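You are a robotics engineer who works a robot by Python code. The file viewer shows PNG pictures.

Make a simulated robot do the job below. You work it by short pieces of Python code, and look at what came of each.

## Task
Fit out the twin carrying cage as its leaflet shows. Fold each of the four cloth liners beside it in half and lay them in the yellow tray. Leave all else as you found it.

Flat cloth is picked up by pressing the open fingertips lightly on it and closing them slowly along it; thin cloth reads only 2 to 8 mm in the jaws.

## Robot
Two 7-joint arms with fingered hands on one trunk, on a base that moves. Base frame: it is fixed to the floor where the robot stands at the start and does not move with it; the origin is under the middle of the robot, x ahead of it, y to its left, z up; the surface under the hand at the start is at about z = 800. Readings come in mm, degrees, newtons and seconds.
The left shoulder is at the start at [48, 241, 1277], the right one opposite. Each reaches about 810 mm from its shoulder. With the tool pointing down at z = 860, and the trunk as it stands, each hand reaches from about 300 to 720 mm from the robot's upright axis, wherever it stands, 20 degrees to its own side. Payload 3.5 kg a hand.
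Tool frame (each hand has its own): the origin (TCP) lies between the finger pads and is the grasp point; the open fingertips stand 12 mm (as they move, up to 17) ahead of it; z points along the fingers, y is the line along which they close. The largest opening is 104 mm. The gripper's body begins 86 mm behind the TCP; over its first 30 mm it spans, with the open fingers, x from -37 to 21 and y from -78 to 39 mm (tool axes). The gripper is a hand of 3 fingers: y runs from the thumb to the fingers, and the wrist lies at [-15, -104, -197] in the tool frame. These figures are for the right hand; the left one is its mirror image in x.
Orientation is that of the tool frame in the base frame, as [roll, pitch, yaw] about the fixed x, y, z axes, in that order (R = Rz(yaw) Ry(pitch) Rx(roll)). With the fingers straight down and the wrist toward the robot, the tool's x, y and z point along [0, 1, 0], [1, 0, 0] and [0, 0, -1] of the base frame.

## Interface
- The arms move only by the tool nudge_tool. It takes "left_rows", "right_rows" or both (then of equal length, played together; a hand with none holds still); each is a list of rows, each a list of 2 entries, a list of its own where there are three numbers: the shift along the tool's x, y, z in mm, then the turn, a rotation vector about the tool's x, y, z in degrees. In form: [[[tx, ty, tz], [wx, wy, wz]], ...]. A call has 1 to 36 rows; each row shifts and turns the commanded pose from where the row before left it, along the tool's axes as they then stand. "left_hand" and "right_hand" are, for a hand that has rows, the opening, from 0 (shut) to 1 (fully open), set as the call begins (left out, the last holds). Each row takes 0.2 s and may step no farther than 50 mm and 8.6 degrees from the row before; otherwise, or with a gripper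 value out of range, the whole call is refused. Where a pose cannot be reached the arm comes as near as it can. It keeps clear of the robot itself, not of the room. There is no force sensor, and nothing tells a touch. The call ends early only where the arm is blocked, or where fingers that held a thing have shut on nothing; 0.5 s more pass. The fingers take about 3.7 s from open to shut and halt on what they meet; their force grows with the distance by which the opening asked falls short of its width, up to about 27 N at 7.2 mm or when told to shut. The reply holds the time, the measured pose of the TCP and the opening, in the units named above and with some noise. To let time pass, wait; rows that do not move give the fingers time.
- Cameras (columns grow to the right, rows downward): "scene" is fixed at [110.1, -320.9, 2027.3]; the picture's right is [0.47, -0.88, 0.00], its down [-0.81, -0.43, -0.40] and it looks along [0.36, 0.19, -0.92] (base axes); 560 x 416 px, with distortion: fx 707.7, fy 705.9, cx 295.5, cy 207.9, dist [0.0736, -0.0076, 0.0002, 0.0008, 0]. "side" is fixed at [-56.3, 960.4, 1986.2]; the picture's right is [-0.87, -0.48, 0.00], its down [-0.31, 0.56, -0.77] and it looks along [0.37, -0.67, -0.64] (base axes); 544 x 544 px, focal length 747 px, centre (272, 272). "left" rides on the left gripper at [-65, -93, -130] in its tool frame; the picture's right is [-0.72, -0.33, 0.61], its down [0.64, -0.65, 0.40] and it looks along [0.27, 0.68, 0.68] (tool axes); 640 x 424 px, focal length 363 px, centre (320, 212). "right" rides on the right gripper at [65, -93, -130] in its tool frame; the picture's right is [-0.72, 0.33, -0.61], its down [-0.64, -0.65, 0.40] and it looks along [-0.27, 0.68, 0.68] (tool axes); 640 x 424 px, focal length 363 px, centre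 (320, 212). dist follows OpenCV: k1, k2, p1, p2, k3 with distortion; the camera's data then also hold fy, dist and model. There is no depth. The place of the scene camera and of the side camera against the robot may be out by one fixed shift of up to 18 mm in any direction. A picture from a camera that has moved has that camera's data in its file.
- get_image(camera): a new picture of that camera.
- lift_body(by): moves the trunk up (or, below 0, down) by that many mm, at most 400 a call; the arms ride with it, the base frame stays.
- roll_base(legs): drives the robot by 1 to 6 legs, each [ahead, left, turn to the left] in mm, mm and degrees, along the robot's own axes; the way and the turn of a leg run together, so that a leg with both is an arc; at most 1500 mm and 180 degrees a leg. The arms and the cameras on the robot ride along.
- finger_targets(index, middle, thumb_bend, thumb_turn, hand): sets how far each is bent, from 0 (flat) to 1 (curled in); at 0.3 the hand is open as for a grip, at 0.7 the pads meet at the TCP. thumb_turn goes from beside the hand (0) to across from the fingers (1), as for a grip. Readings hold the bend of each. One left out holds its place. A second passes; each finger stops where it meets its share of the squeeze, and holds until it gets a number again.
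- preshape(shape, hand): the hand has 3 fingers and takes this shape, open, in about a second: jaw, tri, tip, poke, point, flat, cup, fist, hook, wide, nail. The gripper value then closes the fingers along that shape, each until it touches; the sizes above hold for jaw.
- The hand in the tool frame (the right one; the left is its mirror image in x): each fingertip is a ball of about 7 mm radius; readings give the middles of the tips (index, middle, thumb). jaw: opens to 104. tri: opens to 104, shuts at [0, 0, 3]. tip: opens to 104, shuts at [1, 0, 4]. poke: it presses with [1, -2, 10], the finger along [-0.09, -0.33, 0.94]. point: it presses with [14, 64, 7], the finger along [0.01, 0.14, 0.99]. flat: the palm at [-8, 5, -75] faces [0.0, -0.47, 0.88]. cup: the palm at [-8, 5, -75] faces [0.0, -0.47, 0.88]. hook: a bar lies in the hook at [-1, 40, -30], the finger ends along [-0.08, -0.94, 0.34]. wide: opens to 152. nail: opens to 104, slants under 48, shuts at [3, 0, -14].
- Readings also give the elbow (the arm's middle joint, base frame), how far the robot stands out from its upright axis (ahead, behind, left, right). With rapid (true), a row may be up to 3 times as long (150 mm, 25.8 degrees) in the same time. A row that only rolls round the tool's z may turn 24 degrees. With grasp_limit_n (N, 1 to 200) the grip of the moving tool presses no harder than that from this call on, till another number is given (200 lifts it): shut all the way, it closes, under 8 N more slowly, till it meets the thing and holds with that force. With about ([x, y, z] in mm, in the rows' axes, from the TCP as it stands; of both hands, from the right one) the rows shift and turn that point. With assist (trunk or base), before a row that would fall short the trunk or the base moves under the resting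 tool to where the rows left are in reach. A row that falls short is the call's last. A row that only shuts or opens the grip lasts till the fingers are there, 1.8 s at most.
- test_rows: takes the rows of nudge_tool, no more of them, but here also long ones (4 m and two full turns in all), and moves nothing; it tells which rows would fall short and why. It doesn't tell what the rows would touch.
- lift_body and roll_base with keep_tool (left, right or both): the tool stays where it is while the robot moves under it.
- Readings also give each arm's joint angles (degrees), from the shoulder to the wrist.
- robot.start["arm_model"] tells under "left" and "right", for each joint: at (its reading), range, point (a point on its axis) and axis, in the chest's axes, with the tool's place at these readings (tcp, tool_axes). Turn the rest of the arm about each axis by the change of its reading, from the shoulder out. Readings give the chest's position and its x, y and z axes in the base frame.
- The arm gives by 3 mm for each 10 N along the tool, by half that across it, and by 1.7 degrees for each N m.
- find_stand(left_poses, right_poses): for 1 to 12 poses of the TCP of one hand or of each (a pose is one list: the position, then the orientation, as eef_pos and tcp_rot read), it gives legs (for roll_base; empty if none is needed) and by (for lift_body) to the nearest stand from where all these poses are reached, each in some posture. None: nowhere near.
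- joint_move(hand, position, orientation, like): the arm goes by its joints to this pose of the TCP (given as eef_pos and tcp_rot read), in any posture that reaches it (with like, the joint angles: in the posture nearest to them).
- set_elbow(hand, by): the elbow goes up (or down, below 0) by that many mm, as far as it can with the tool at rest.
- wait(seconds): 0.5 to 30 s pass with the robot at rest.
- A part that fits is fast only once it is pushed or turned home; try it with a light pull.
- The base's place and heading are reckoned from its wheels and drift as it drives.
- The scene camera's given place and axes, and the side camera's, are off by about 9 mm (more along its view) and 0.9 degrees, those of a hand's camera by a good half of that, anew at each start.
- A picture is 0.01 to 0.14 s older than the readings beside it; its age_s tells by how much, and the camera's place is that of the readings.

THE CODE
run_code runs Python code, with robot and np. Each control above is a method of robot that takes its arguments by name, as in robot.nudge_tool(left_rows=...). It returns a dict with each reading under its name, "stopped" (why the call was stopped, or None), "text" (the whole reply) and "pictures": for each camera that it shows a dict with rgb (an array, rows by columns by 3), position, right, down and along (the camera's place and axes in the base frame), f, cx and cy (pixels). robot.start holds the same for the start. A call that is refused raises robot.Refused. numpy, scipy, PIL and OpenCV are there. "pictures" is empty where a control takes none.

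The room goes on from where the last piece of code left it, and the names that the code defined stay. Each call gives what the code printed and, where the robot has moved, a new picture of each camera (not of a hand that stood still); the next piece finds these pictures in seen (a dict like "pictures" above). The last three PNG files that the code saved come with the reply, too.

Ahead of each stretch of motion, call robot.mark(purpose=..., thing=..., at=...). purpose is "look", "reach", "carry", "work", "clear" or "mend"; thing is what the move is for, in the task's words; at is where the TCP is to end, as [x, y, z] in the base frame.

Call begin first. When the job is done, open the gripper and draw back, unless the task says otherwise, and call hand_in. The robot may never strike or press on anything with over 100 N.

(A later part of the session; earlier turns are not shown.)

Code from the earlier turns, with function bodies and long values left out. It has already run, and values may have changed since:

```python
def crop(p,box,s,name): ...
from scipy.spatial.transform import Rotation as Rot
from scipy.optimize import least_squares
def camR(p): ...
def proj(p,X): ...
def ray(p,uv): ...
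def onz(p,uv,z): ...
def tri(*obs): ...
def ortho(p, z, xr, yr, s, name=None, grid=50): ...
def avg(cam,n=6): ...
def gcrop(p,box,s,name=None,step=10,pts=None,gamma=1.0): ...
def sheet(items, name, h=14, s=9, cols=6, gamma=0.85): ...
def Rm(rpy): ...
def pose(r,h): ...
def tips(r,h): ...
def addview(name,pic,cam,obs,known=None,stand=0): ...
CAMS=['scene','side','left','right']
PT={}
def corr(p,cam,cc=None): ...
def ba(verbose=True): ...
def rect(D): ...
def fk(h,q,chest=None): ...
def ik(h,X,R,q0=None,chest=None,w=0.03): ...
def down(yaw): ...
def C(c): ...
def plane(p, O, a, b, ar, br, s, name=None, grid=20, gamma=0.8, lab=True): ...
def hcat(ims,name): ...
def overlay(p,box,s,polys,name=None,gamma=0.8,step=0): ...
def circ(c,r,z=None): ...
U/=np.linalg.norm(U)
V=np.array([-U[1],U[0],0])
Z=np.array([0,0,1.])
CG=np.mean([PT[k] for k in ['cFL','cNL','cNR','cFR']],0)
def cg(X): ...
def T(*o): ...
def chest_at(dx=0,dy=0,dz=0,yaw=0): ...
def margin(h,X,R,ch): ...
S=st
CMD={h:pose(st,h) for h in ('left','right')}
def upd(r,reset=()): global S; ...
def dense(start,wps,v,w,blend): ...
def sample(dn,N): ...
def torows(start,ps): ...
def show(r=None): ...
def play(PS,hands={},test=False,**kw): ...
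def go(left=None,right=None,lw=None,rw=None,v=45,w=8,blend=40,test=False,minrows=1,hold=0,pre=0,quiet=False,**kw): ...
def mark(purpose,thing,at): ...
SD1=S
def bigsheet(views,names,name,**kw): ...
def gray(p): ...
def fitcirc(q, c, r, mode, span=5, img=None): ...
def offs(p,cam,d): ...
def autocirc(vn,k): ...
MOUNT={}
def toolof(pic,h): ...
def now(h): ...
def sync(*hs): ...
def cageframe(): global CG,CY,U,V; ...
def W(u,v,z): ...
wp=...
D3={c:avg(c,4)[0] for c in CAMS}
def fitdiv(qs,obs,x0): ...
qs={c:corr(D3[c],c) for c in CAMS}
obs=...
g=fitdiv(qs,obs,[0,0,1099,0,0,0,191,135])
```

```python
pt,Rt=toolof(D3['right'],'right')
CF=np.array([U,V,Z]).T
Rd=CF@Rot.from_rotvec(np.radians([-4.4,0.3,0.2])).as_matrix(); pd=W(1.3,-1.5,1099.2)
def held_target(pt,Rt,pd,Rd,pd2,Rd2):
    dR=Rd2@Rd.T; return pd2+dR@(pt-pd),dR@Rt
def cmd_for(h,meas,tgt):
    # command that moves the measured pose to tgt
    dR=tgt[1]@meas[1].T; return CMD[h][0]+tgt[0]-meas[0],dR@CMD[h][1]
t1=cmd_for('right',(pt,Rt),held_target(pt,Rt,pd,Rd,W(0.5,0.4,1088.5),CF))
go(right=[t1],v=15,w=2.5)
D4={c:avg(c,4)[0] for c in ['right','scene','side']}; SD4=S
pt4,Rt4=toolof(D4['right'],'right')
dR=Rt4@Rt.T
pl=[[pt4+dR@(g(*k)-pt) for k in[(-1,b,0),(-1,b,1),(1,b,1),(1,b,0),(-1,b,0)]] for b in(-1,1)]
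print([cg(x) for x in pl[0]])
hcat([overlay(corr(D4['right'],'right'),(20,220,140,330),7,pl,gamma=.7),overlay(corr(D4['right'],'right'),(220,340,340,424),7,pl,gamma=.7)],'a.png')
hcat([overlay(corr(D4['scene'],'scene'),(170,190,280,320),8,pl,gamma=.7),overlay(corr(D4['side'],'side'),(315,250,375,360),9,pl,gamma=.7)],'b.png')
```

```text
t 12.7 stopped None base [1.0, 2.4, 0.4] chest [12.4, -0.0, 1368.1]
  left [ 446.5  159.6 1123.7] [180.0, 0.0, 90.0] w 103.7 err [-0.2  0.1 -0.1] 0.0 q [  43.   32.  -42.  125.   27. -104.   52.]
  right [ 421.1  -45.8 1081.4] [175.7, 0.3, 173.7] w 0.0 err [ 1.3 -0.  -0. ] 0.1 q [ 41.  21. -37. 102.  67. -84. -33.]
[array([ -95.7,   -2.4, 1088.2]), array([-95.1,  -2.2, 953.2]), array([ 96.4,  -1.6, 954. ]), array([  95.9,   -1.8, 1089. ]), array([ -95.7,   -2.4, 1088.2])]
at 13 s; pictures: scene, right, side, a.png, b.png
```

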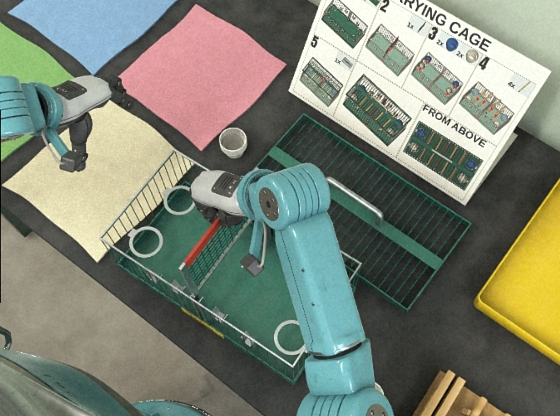

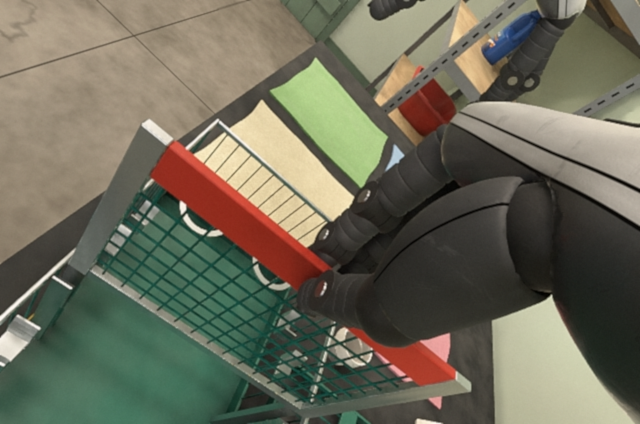

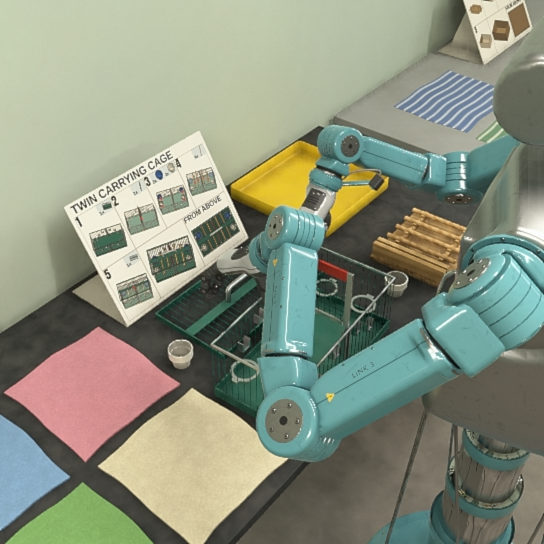

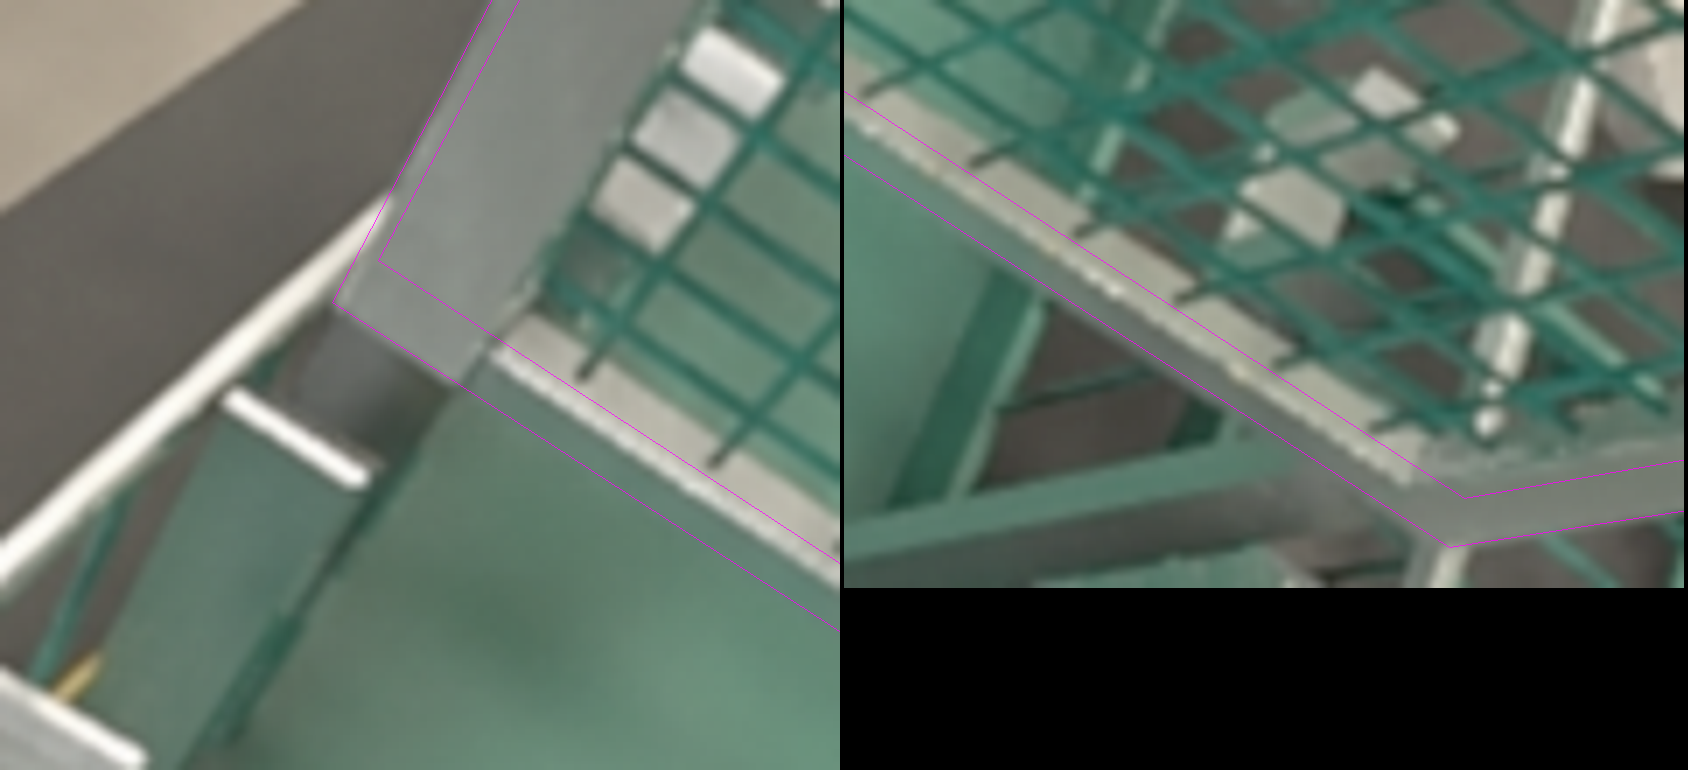

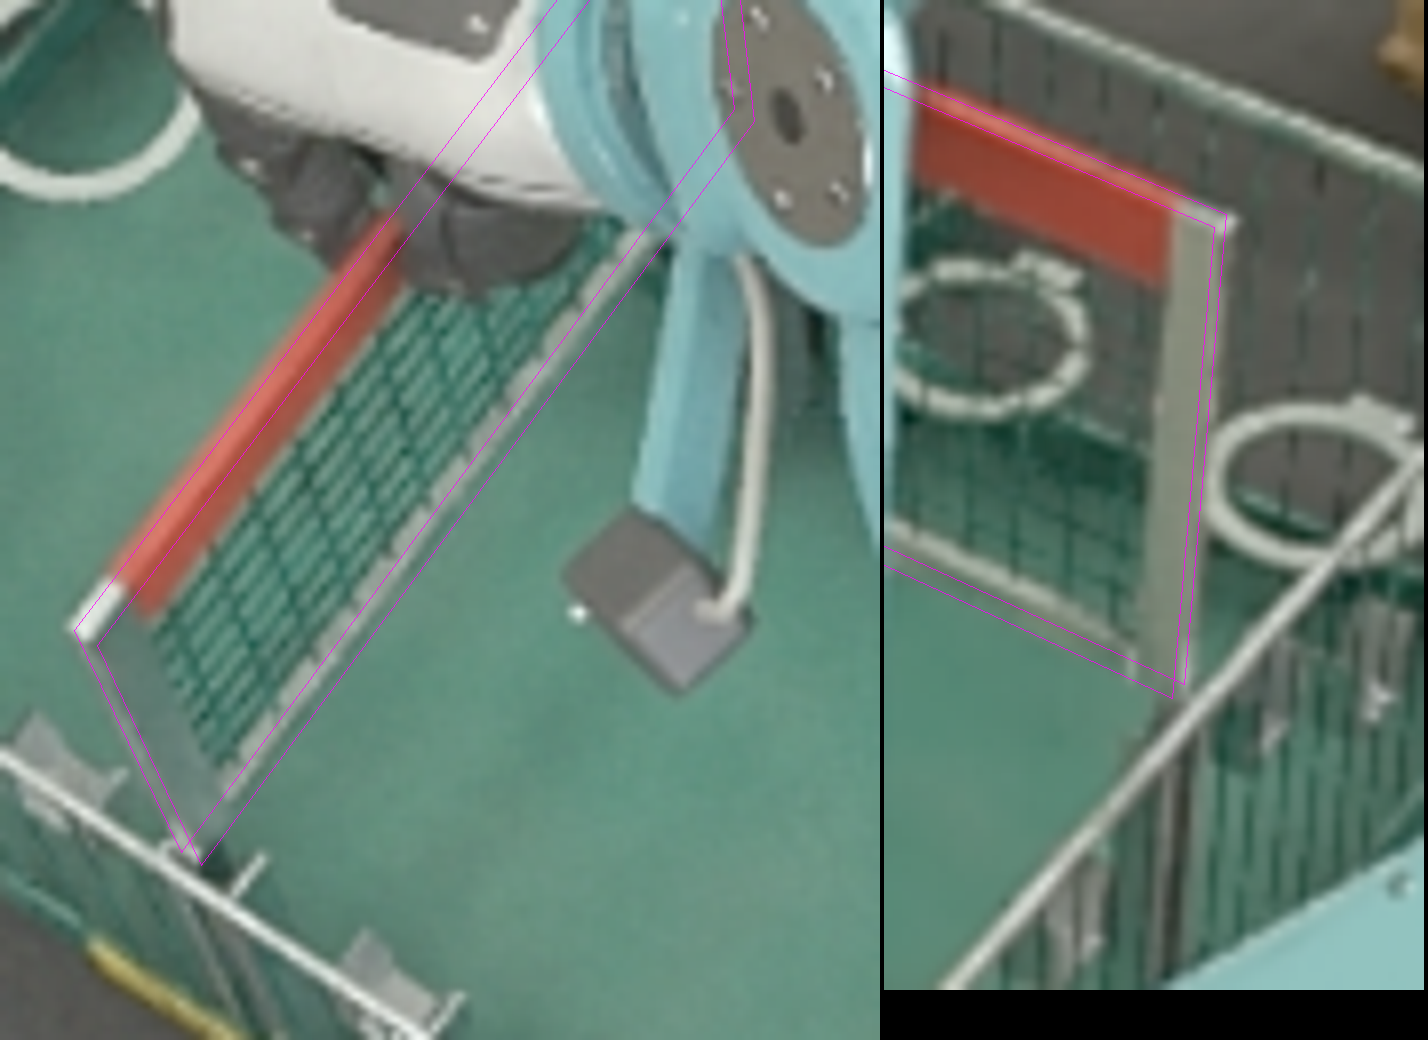

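```python
c0=CMD['right']
go(right=[(c0[0]-35*Z,c0[1])],v=10)
D5={c:avg(c,2)[0] for c in ['right','scene']}
pt5,Rt5=toolof(D5['right'],'right'); dR=Rt5@Rt.T
pl=[[pt5+dR@(g(*k)-pt) for k in[(-1,b,0),(-1,b,1),(1,b,1),(1,b,0),(-1,b,0)]] for b in(-1,1)]
overlay(corr(D5['right'],'right'),(0,100,500,424),3,pl,'a.png',gamma=.7)
```

```text
t 13.9 stopped None base [1.0, 2.4, 0.4] chest [12.4, -0.0, 1368.1]
  left [ 446.5  159.5 1123.8] [180.0, 0.0, 90.0] w 103.7 err [-0.2  0.  -0. ] 0.0 q [  43.   32.  -42.  125.   27. -104.   52.]
  right [ 422.   -45.9 1046.3] [175.7, 0.3, 173.7] w 0.0 err [ 2.2 -0.1 -0.1] 0.1 q [ 38.  22. -39. 100.  66. -80. -37.]
at 14 s; pictures: scene, right, side, a.png
```

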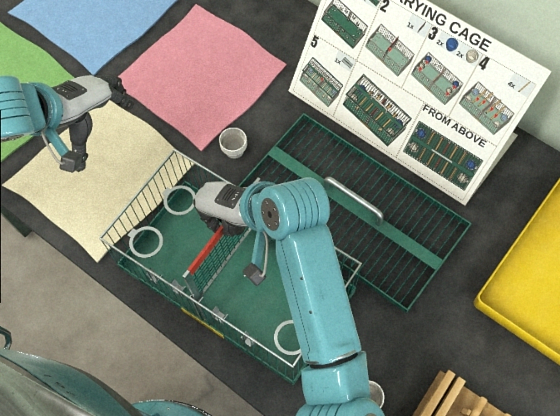

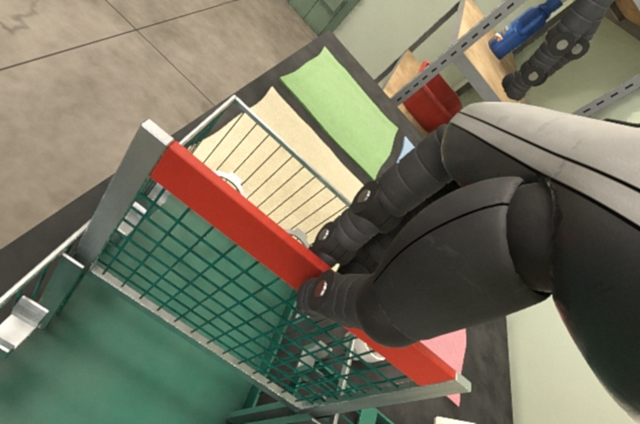

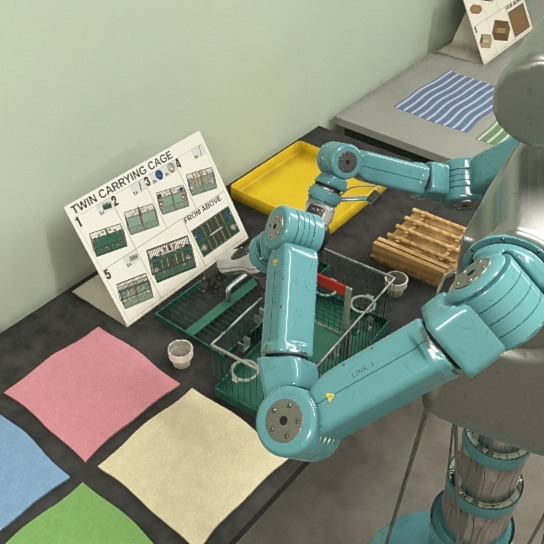

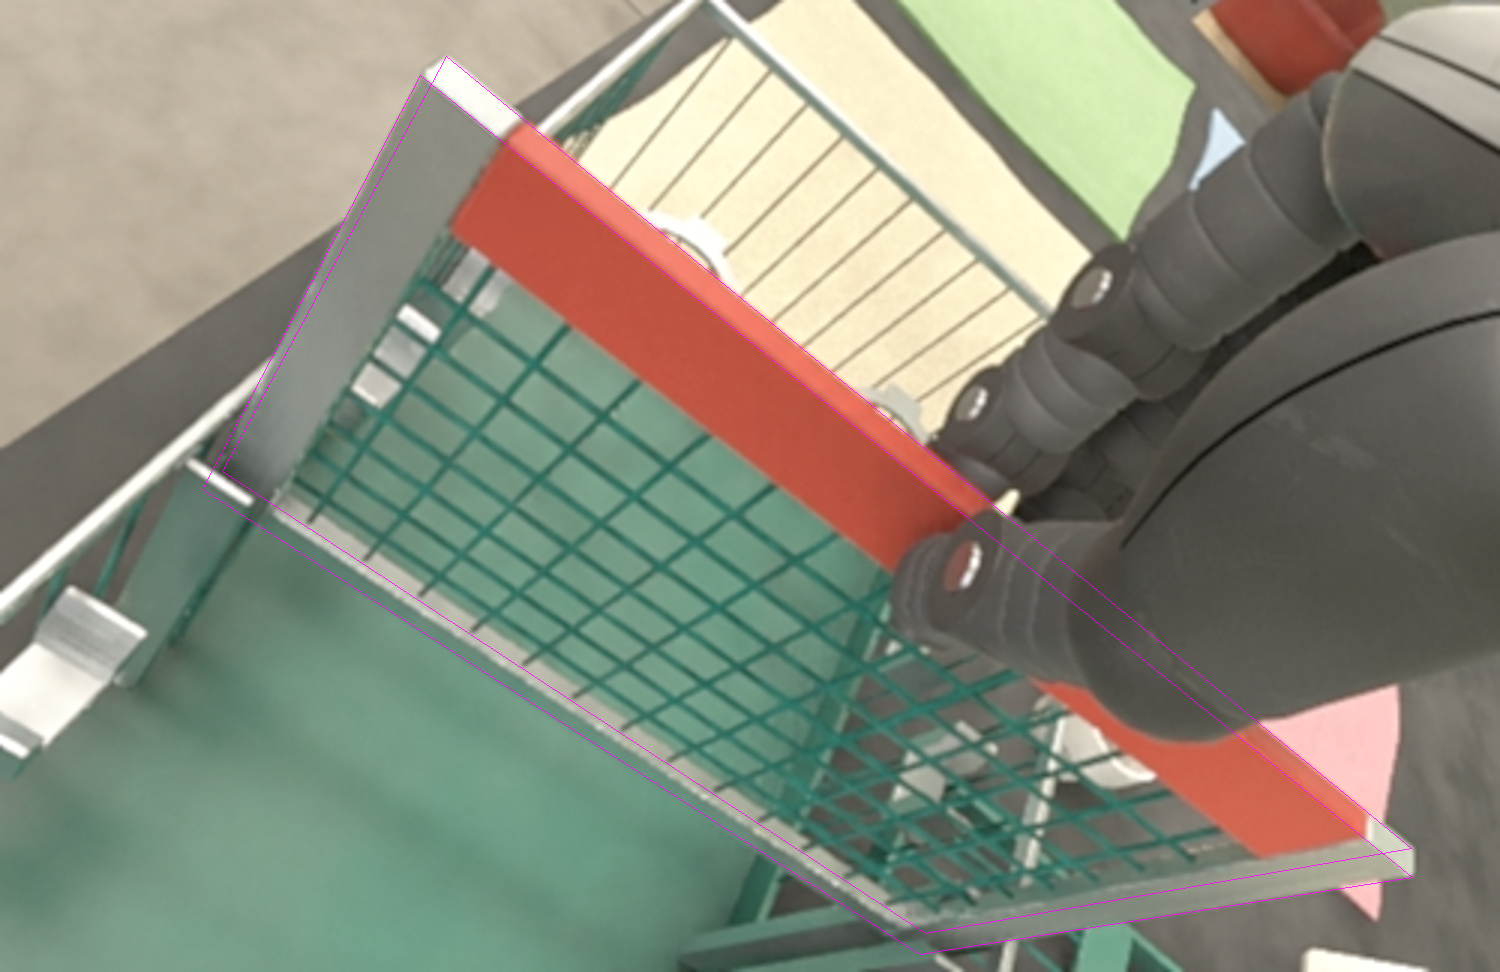

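```python
c0=CMD['right']
go(right=[(c0[0]-100*Z-0.9*U,c0[1],28),(c0[0]-113*Z-0.9*U,c0[1],7)],v=28,blend=3)
print(S['right_fingertips'])
D6={c:avg(c,2)[0] for c in ['right','scene']}
pt5,Rt5=toolof(D6['right'],'right'); dR=Rt5@Rt.T
pl=[[pt5+dR@(g(*k)-pt) for k in[(-1,b,0),(-1,b,1),(1,b,1),(1,b,0),(-1,b,0)]] for b in(-1,1)]
print([cg(x) for x in pl[0]])
overlay(corr(D6['right'],'right'),(0,100,500,424),3,pl,'a.png',gamma=.7)
```

```text
t 15.6 stopped None base [1.0, 2.4, 0.4] chest [12.5, -0.0, 1368.1]
  left [ 446.5  159.5 1123.8] [180.0, 0.0, 90.0] w 103.7 err [-0.2  0.  -0. ] 0.0 q [  43.   32.  -42.  125.   27. -104.   52.]
  right [420.6 -45.9 933.2] [175.7, 0.3, 173.8] w 0.0 err [ 1.7 -0.2 -0.2] 0.1 q [ 30.  19. -42.  85.  64. -67. -52.]
[[4.4, 4.8, 3.8], [-11.9, 4.6, 3.7], [-0.4, -8.8, 2.9]]
[array([-96.1,  -2.6, 940.2]), array([-95.6,  -2.5, 805.2]), array([ 96. ,  -1.7, 805.9]), array([ 95.5,  -1.9, 940.9]), array([-96.1,  -2.6, 940.2])]
at 16 s; pictures: scene, right, side, a.png
```

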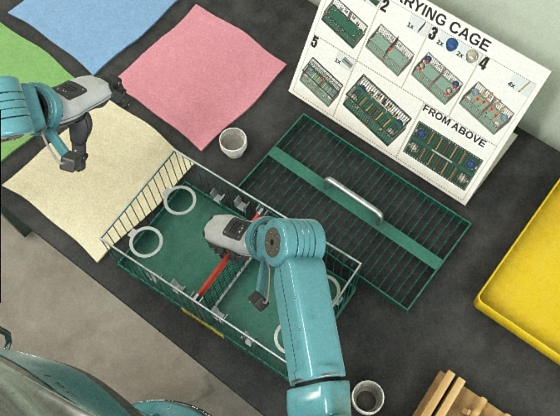

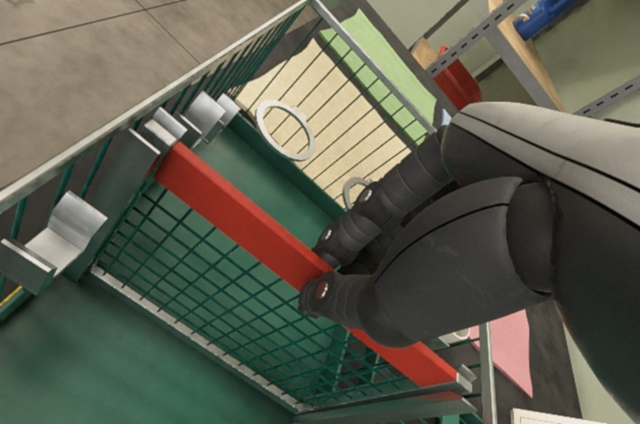

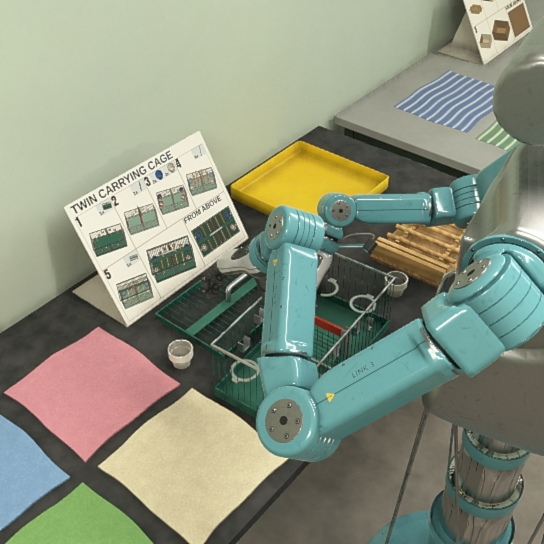

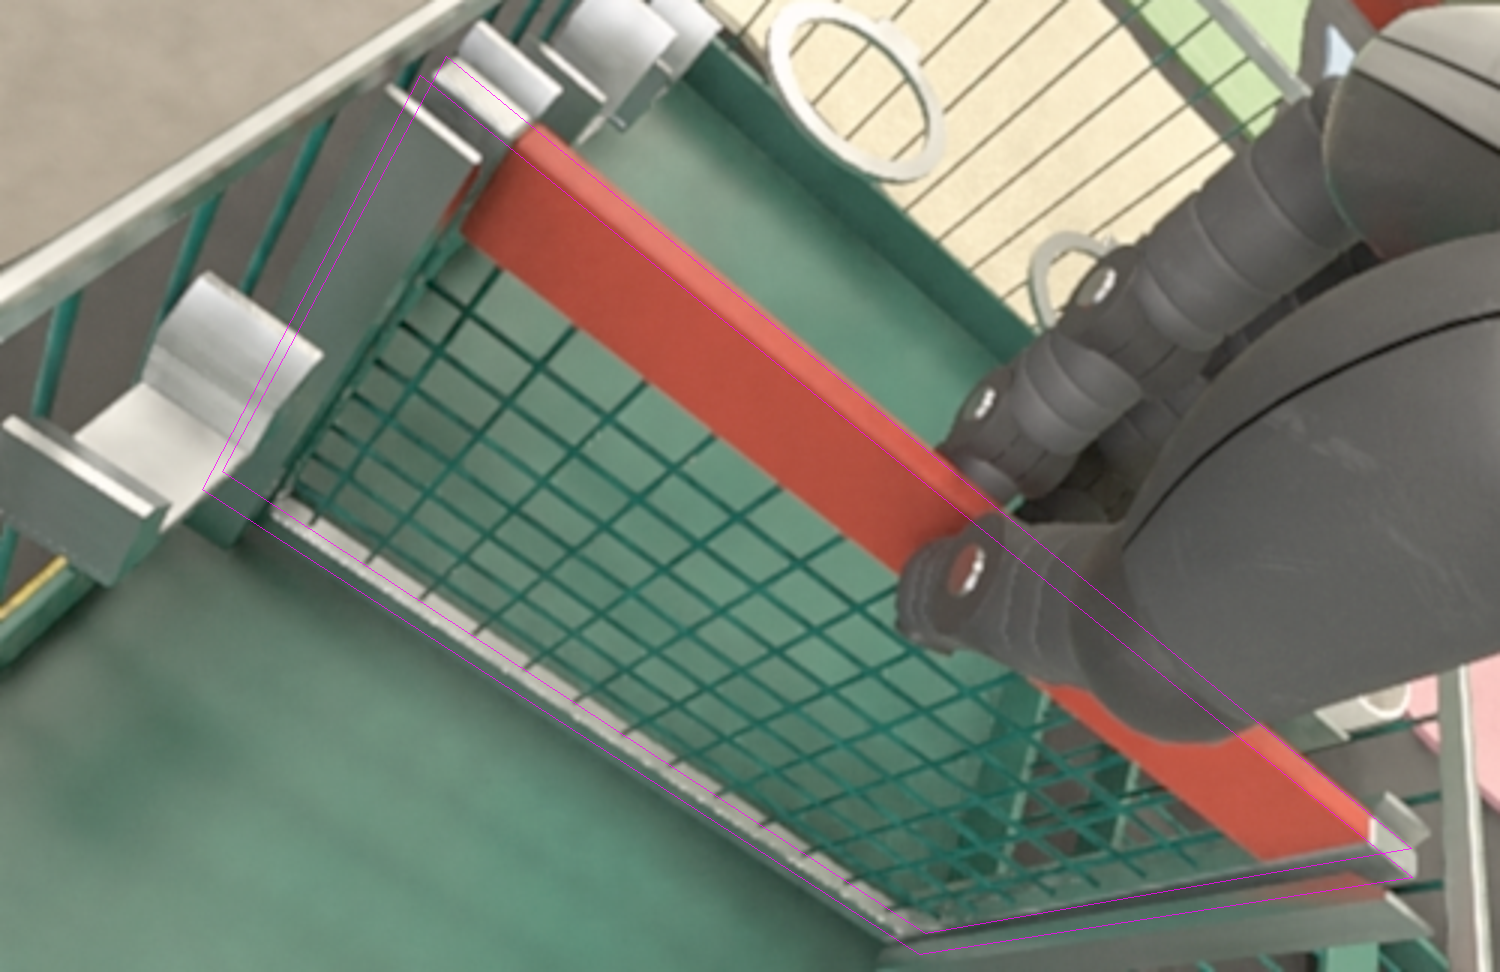

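```python
c0=CMD['right']
mark('work','divider',c0[0]-3*Z)
go(right=[(c0[0]-3*Z,c0[1])],v=3)
print(S['right_fingertips'])
D7={c:avg(c,2)[0] for c in ['right','scene']}
ims=[]
for d in (D6,D7):
    q=corr(d['right'],'right'); ims.append(plane(q,W(0,-2.2,941),U,-Z,(-105,-30),(-20,140),6,grid=10))
hcat(ims,'a.png')
```

```text
t 16.1 stopped None base [1.0, 2.4, 0.4] chest [12.3, -0.1, 1368.2]
  left [ 446.4  159.4 1123.8] [180.0, 0.0, 90.0] w 103.7 err [-0.3 -0.1 -0. ] 0.0 q [  43.   32.  -42.  125.   27. -104.   52.]
  right [420.7 -45.9 932.1] [175.7, 0.4, 173.8] w 0.0 err [ 1.8 -0.2  1.7] 0.2 q [ 30.  19. -42.  85.  64. -67. -52.]
[[4.4, 4.8, 3.8], [-11.9, 4.6, 3.7], [-0.4, -8.8, 2.9]]
at 16 s; pictures: scene, side, a.png
```

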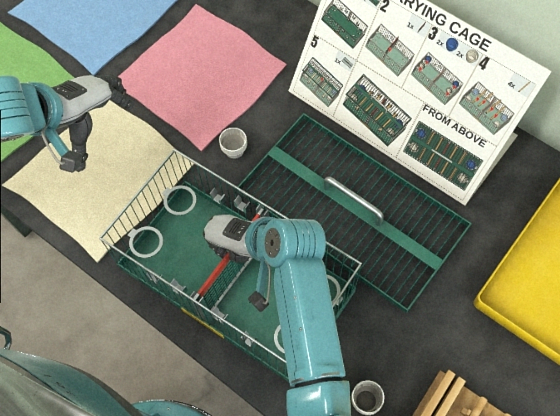

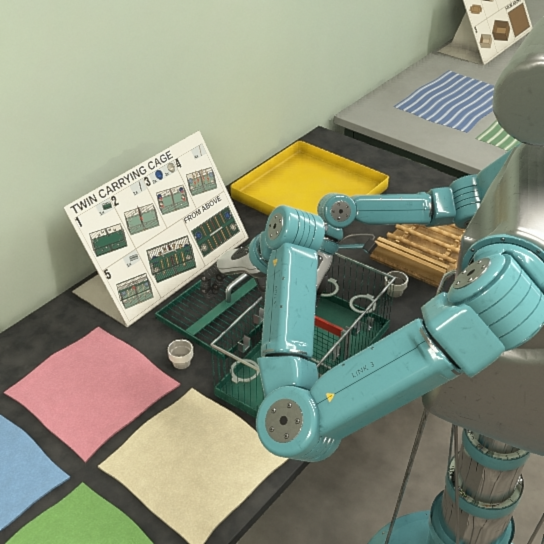

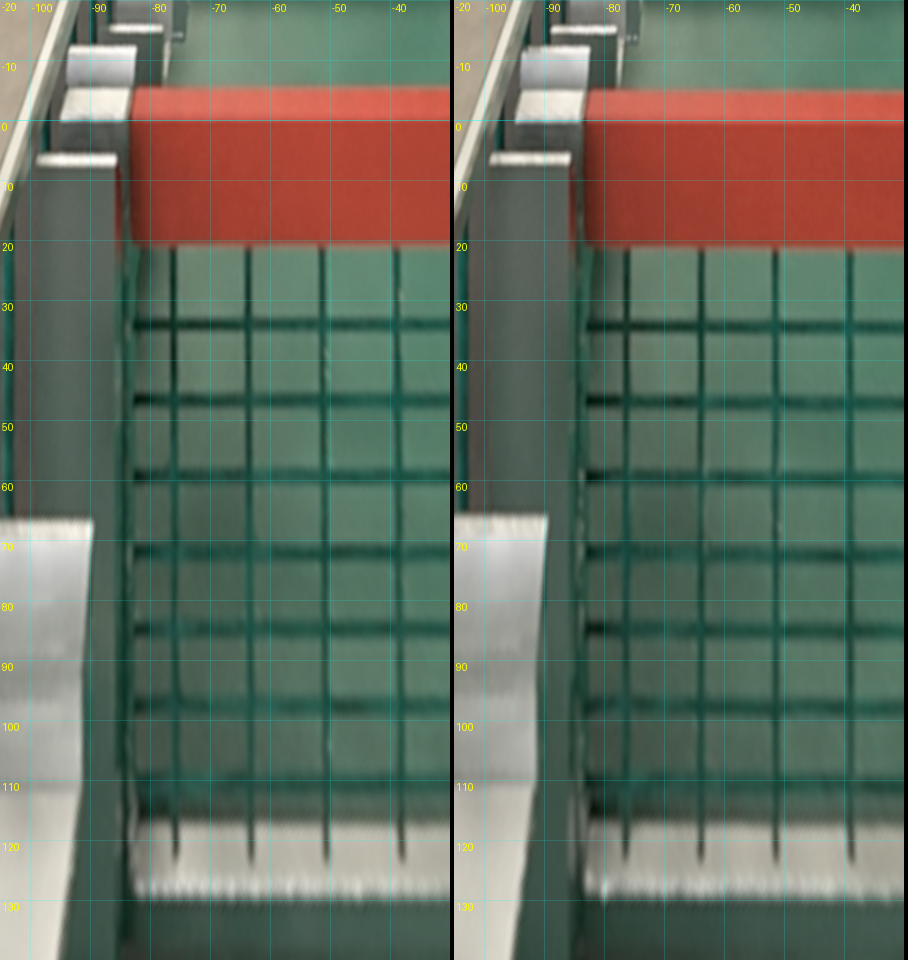

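```python
print(SD1['right_fingertips'],SD1['right_bend'])
def ori(yaw,tilt=0):
    # tilt>0: wrist leans further back (toward the thumb side), fingers rise
    return down(yaw)@Rot.from_euler('x',-tilt,degrees=True).as_matrix()
print(ori(90,10))
c0=CMD['right']; pn,Rn=now('right')
mark('clear','divider',pn+60*Z)
CMD['right']=(c0[0]+[1.5,0,0],c0[1])
go(right=[(CMD['right'][0]+2*Z,c0[1])],rw=24,minrows=4,quiet=True)
Rc=ori(112,-4); cR=PT['cupR']
wp=[(CMD['right'][0]+65*Z,c0[1]),((350,-300,1010),ori(125,0)),((cR[0],cR[1],960),Rc),((cR[0],cR[1],900),Rc)]
go(right=wp,test=True)
mark('reach','white cup',[cR[0],cR[1],844])
go(right=wp,rw=76,blend=[35,60,30])
E1={c:avg(c,3)[0] for c in ['right','scene','side']}; SE1=S
q=corr(E1['right'],'right'); print(fitcirc(q,cR,25,'ridge',6),cR,S['right_fingertips'])
```

```text
[[6.1, 32.4, 3.9], [-11.5, 32.2, 4.4], [-0.1, -32.1, 2.7]] [0.51, 0.51, 0.52, 1.0]
[[ 0.          0.98480775  0.17364818]
 [ 1.         -0.         -0.        ]
 [ 0.          0.17364818 -0.98480775]]
13 rows: every row is in reach
right fingertips at the last pose, as now bent (base frame): [[348.0, -334.0, 894.0], [355.0, -350.0, 894.0], [314.0, -353.0, 898.0]]
t 21.4 stopped None base [1.0, 2.4, 0.4] chest [12.3, -0.0, 1368.2]
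  left [ 446.5  159.5 1123.9] [180.0, 0.0, 90.0] w 103.7 err [-0.2  0.   0.1] 0.0 q [  43.   32.  -42.  125.   27. -104.   52.]
  right [ 332.9 -345.7  899.6] [-175.8, 0.1, 111.8] w 75.2 err [-1.1  0.5 -0.4] 0.3 q [-18.  46.  -4. 111.  44. -50.  -6.]
(array([ 334.30234562, -346.40194104,  844.44761271]), 25.167298038888948, 72) [ 334.00891964 -346.23996743  844.44761271] [[6.2, 44.5, 4.1], [-10.7, 45.2, 3.7], [0.3, -46.7, 2.7]]
at 21 s; pictures: scene, right, side
```

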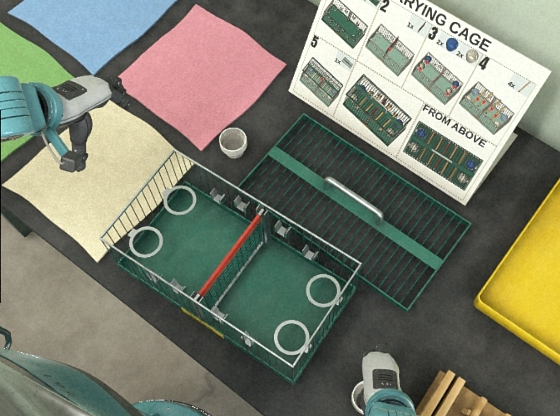

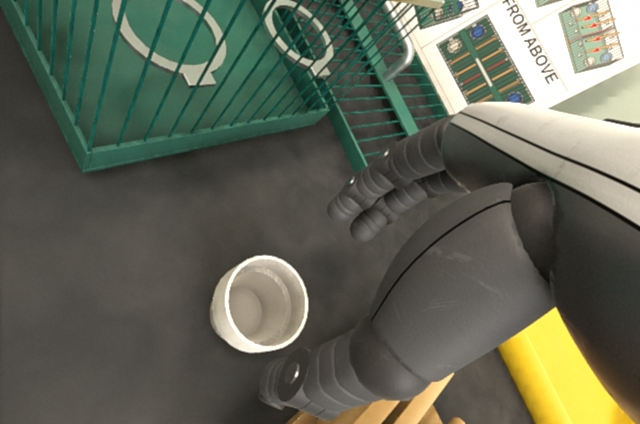

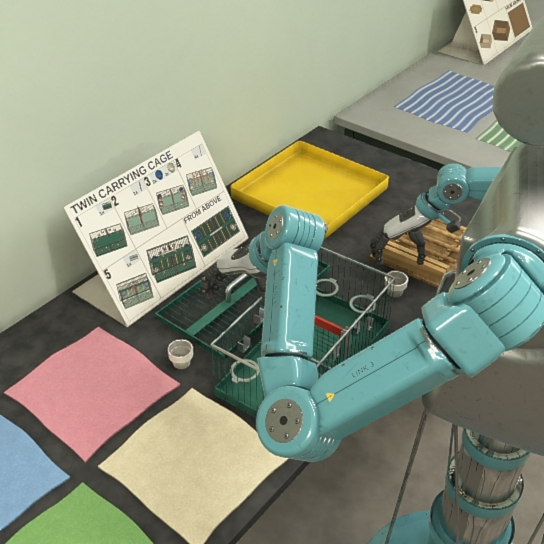

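```python
sync('right')
cR=np.array([334.3,-346.4,844.4])
tg=cR+[0,0,-8]-Rc@np.array([-1.2,0,3.5])
go(right=[(tg,Rc)],v=30,rw=68,quiet=True)
go(right=[],rw=0,grasp_limit_n=9,minrows=2)
print(S['right_fingertips'],S['right_bend'])
E2={c:avg(c,3)[0] for c in ['right','scene','side']}; SE2=S
q=corr(E2['right'],'right'); print(fitcirc(q,cR,25,'ridge',6))
p,R=pose(S,'right')
hcat([plane(corr(E2['side'],'side'),p,R[:,1],R[:,2],(-100,100),(-160,50),4),overlay(q,(200,170,420,400),4,[circ(cR,25)])],'a.png')
```

```text
t 24.4 stopped None base [1.0, 2.4, 0.4] chest [12.4, -0.0, 1368.2]
  left [ 446.5  159.5 1123.8] [180.0, 0.0, 90.0] w 103.7 err [-0.2  0.  -0. ] 0.0 q [  43.   32.  -42.  125.   27. -103.   52.]
  right [ 334.4 -345.3  840.1] [-176.2, 0.0, 111.8] w 43.6 err [ 0.3 -0.1  0.2] 0.3 q [-14.  42. -10.  99.  44. -42. -12.]
[[6.1, 27.9, 4.0], [-11.2, 26.9, 4.7], [-0.8, -31.6, 2.8]] [0.54, 0.55, 0.52, 1.0]
(array([ 333.74476333, -346.59896983,  844.4       ]), 25.11641472625201, 50)
at 24 s; pictures: scene, right, side, a.png
```

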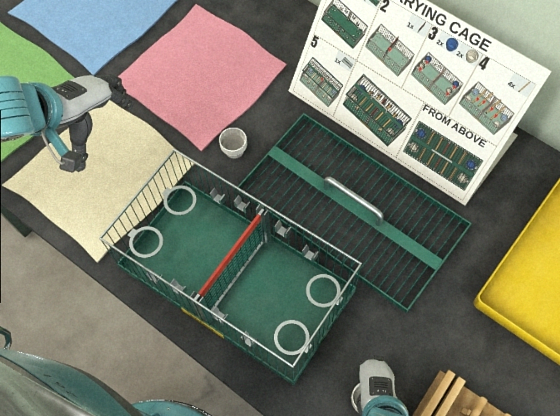

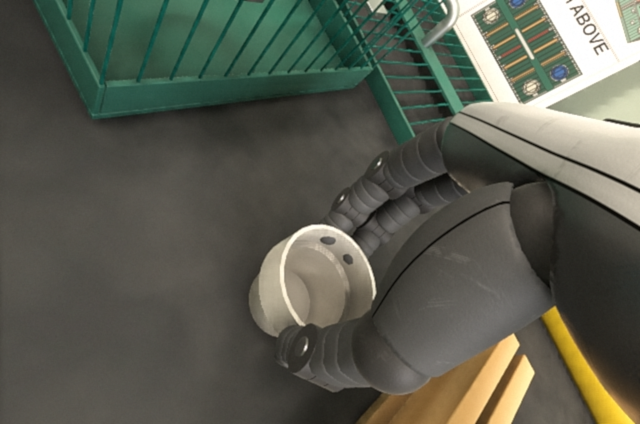

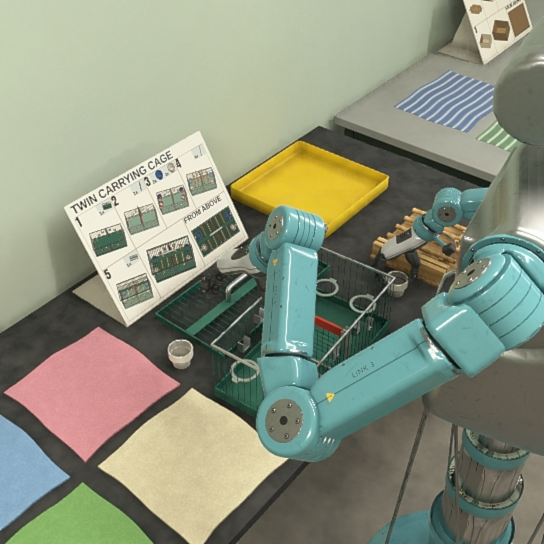

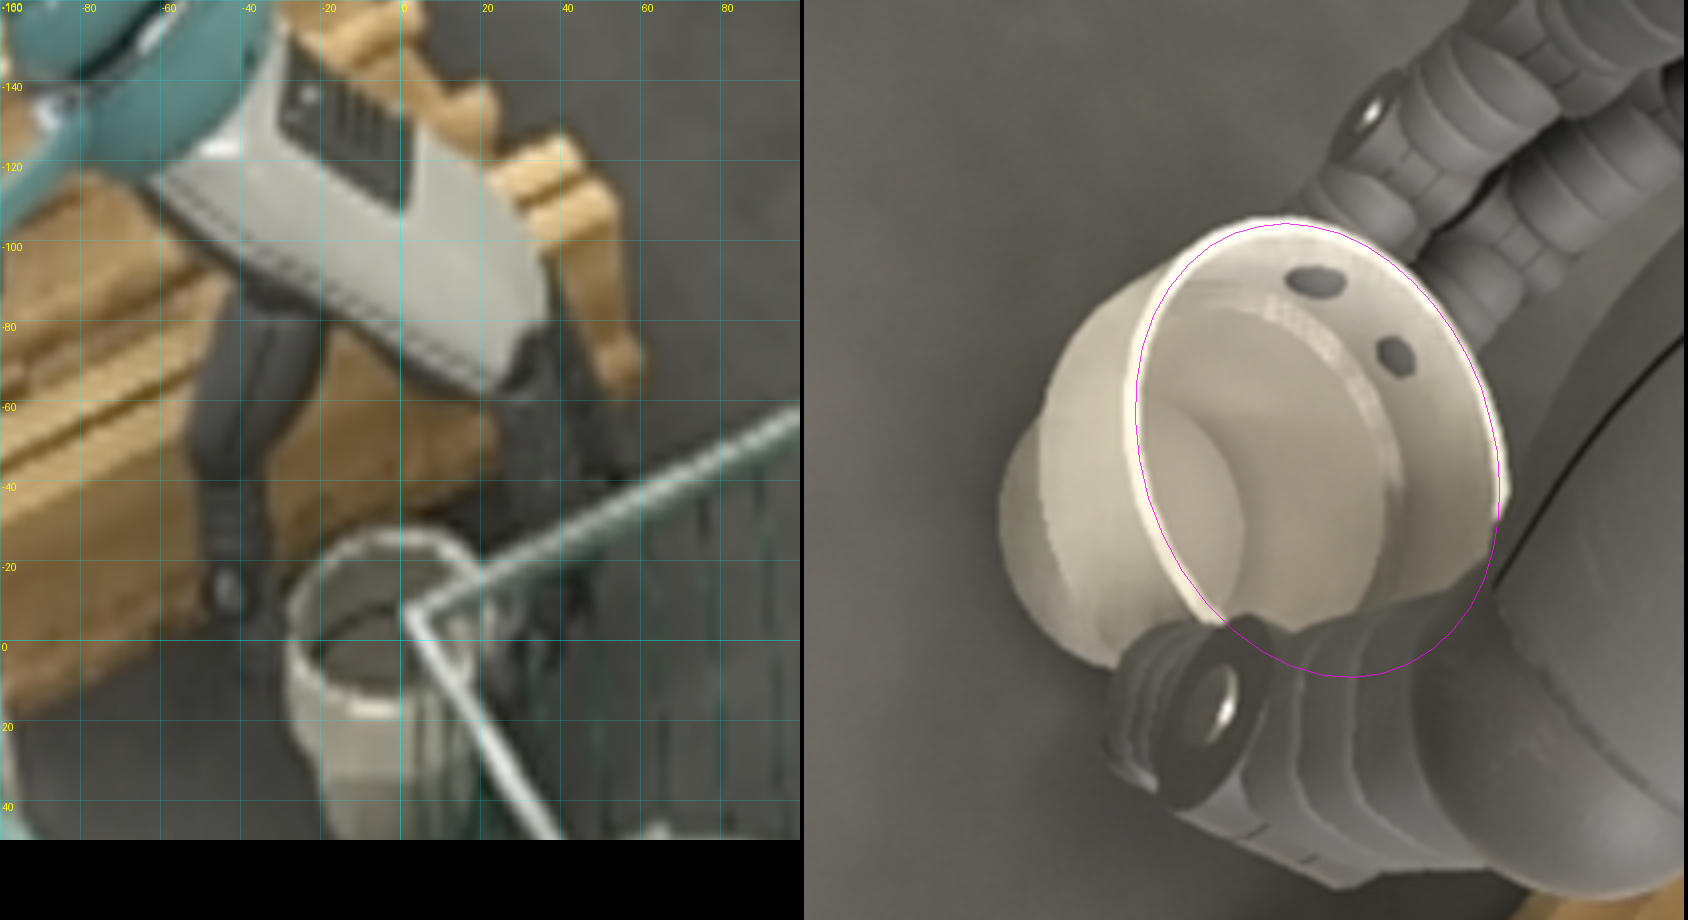

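```python
pE,RE=toolof(E2['right'],'right'); cup_in=RE.T@(np.array([333.75,-346.6,844.4])-pE); print(cup_in)
rg=PT['rNR'].copy()
def at(z): return np.r_[rg[:2],z]-Rc@cup_in
mark('carry','white cup',at(896))
c0=CMD['right']
wp=[(c0[0]+[0,0,175],Rc),(at(1020),Rc),(at(932),Rc,25)]
go(right=wp,test=True)
go(right=wp,blend=[60,25])
E3={c:avg(c,3)[0] for c in ['right','scene','side']}; SE3=S
q=corr(E3['right'],'right'); p3,R3=toolof(E3['right'],'right'); cc=p3+R3@cup_in; print('cup expected',cc,'ring',rg)
print('cup',fitcirc(q,cc,25,'ridge',5),'ring',fitcirc(q,rg,29,'down'),fitcirc(q,rg,23,'up'))
overlay(q,(170,170,420,424),5,[circ(cc,25),circ(cc,26,cc[2]-18),circ(cc,19,cc[2]-41),circ(rg,23),circ(rg,29)],'a.png')
```

```text
[-0.87757935 -1.46153377 -4.39735385]
12 rows: every row is in reach
right fingertips at the last pose, as now bent (base frame): [[381.0, -177.0, 922.0], [386.0, -193.0, 922.0], [327.0, -205.0, 927.0]]
t 27.3 stopped None base [1.0, 2.4, 0.4] chest [12.4, -0.0, 1368.3]
  left [ 446.5  159.5 1123.7] [180.0, 0.0, 90.0] w 103.7 err [-0.2  0.  -0.1] 0.0 q [  43.   32.  -42.  125.   27. -103.   52.]
  right [ 357.3 -193.4  927.9] [-176.1, -0.3, 112.3] w 42.5 err [ 0.3 -0.1  0.4] 0.4 q [ -0.  34. -26. 120.  21. -68.  16.]
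cup expected [ 356.65459308 -194.77107372  932.15274909] ring [ 356.27645752 -194.5775199   875.93921418]
cup (array([ 356.01425005, -194.80380214,  932.15274909]), 25.362610591251, 50) ring (array([ 355.69130863, -193.59152053,  875.93921418]), 28.05476871966989, 37) (array([ 357.5119237 , -195.61396102,  875.93921418]), 24.226997852563827, 37)
at 27 s; pictures: scene, right, side, a.png
```

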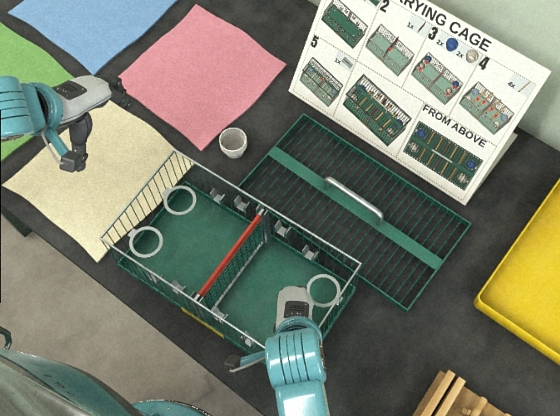

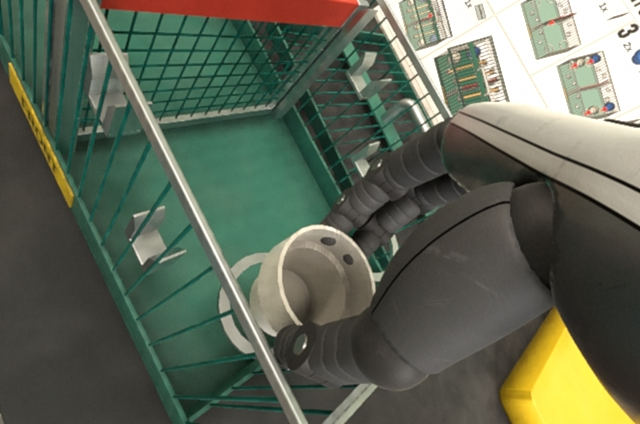

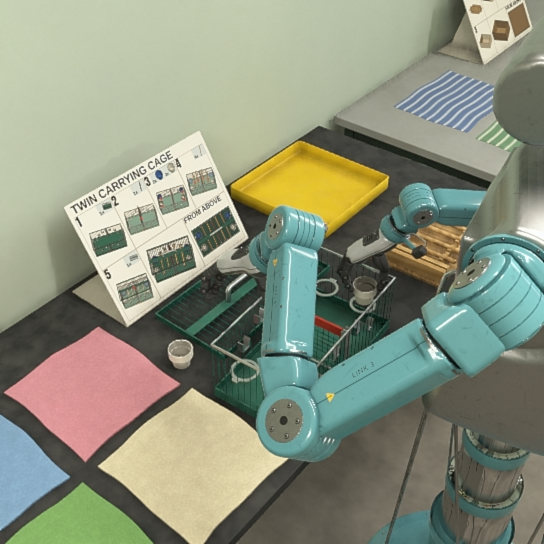

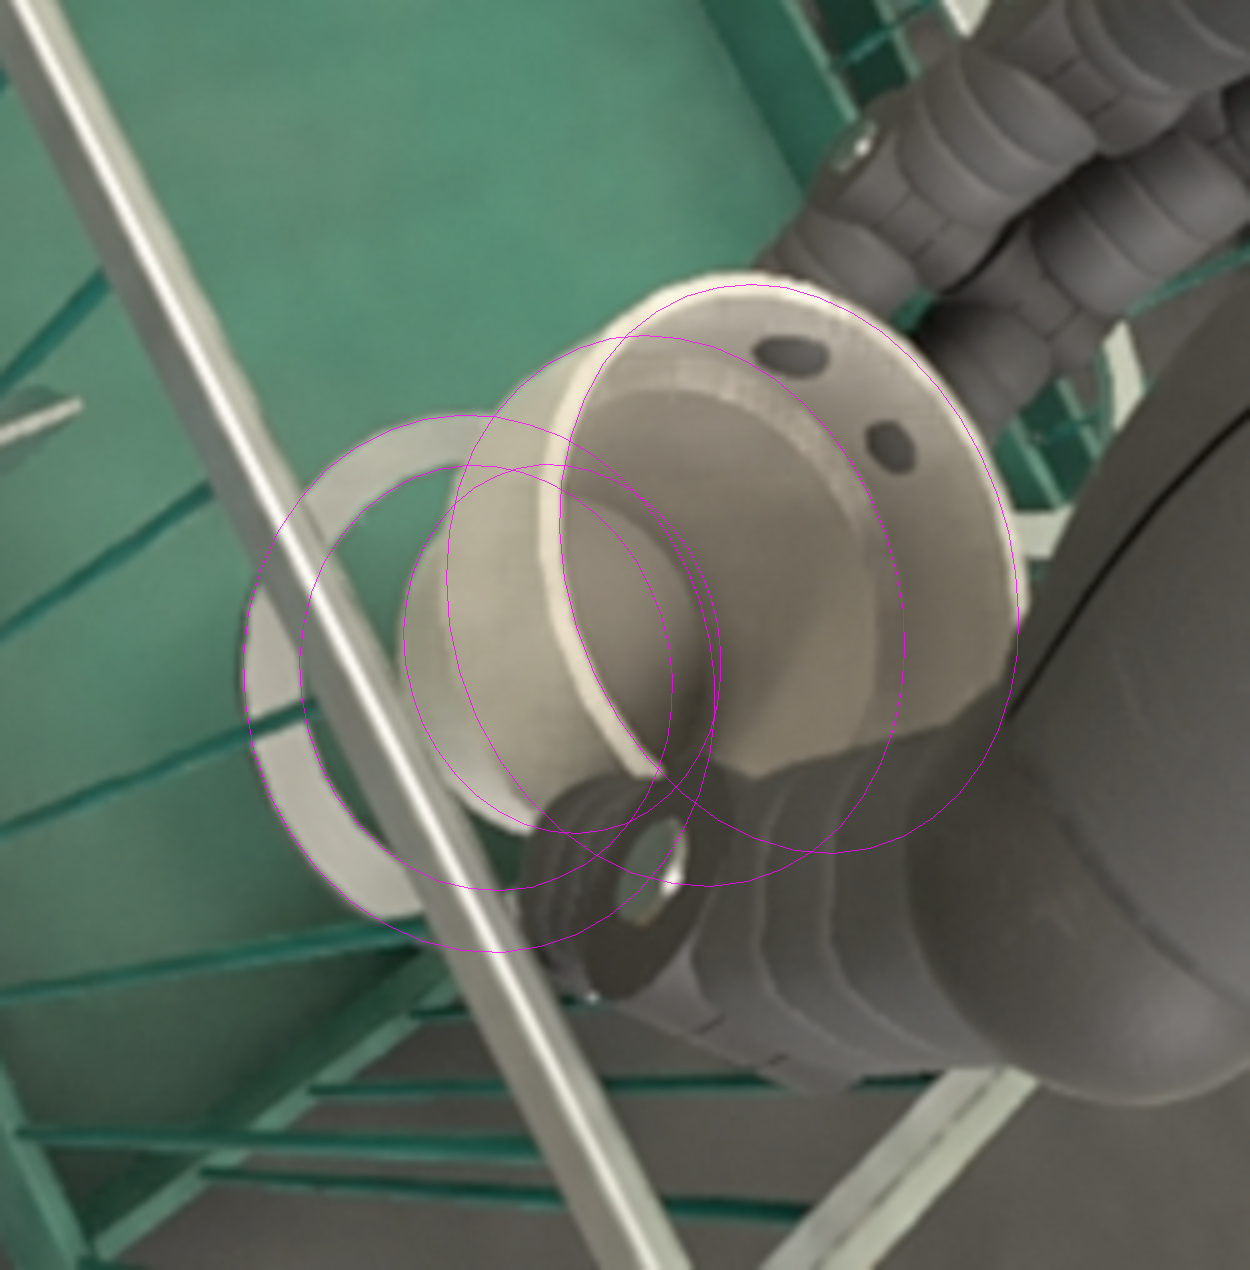

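```python
c0=CMD['right']
go(right=[(c0[0]+[0,0,-37.2],Rc)],v=14,quiet=True)
mark('clear','white cup',c0[0]+[0,0,130])
go(right=[],rw=57,minrows=4)
print(S['right_fingertips'])
def campic(h,p,R):
    t,M=MOUNT[h]; Rr=M@R.T
    return corr(dict(position=np.array(p)+R@t,right=Rr[0],down=Rr[1],along=Rr[2],f=363.2,cx=320.,cy=212.),h)
for p,R in [((365,-195,1060),ori(112,0)),((400,-195,1060),ori(100,5)),((400,-195,1060),ori(100,15)),((400,-195,1080),ori(90,15))]:
    print(p,np.round(proj(campic('right',p,R),np.array([[1010,465,830],[1080,700,830],[1050,200,830]]))).tolist())
def rpy(R): return [float(x) for x in Rot.from_matrix(R).as_euler('xyz',degrees=True)]
for t in (0,14,25):
    print(t,robot.find_stand(left_poses=[[1010,465,840]+rpy(ori(80,t))])['text'])
print(robot.find_stand(left_poses=[[650,87,840]+rpy(ori(56,-4)),[389,108,890]+rpy(ori(56,-4)),[389,108,1015]+rpy(ori(56,-4))])['text'])
```

```text
t 30.3 stopped None base [1.0, 2.4, 0.4] chest [12.4, -0.0, 1368.3]
  left [ 446.5  159.5 1123.8] [180.0, 0.0, 90.0] w 103.7 err [-0.2  0.  -0. ] 0.0 q [  43.   32.  -42.  125.   27. -103.   52.]
  right [ 357.6 -193.3  890.9] [-176.1, -0.3, 112.2] w 56.2 err [0.6 0.  0.6] 0.4 q [ -1.  32. -27. 113.  19. -61.  14.]
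[[5.8, 37.0, 3.5], [-10.8, 35.3, 4.0], [-0.1, -36.6, 3.6]]
(365, -195, 1060) [[261.0, -91.0], [227.0, -167.0], [337.0, 10.0]]
(400, -195, 1060) [[140.0, -131.0], [80.0, -226.0], [248.0, -17.0]]
(400, -195, 1060) [[104.0, -70.0], [46.0, -152.0], [210.0, 33.0]]
(400, -195, 1080) [[-1.0, -123.0], [-97.0, -236.0], [145.0, -1.0]]
0 legs: [[225.0, 375.0, 0.0], [0.0, 0.0, -60.0]]
by: -200.0
14 legs: [[225.0, 375.0, 0.0], [0.0, 0.0, -30.0]]
by: -200.0
25 legs: [[225.0, 375.0, 0.0], [0.0, 0.0, -30.0]]
by: -200.0
legs: [[0.0, 75.0, 0.0]]
by: -400.0
at 30 s; pictures: scene, right, side
```

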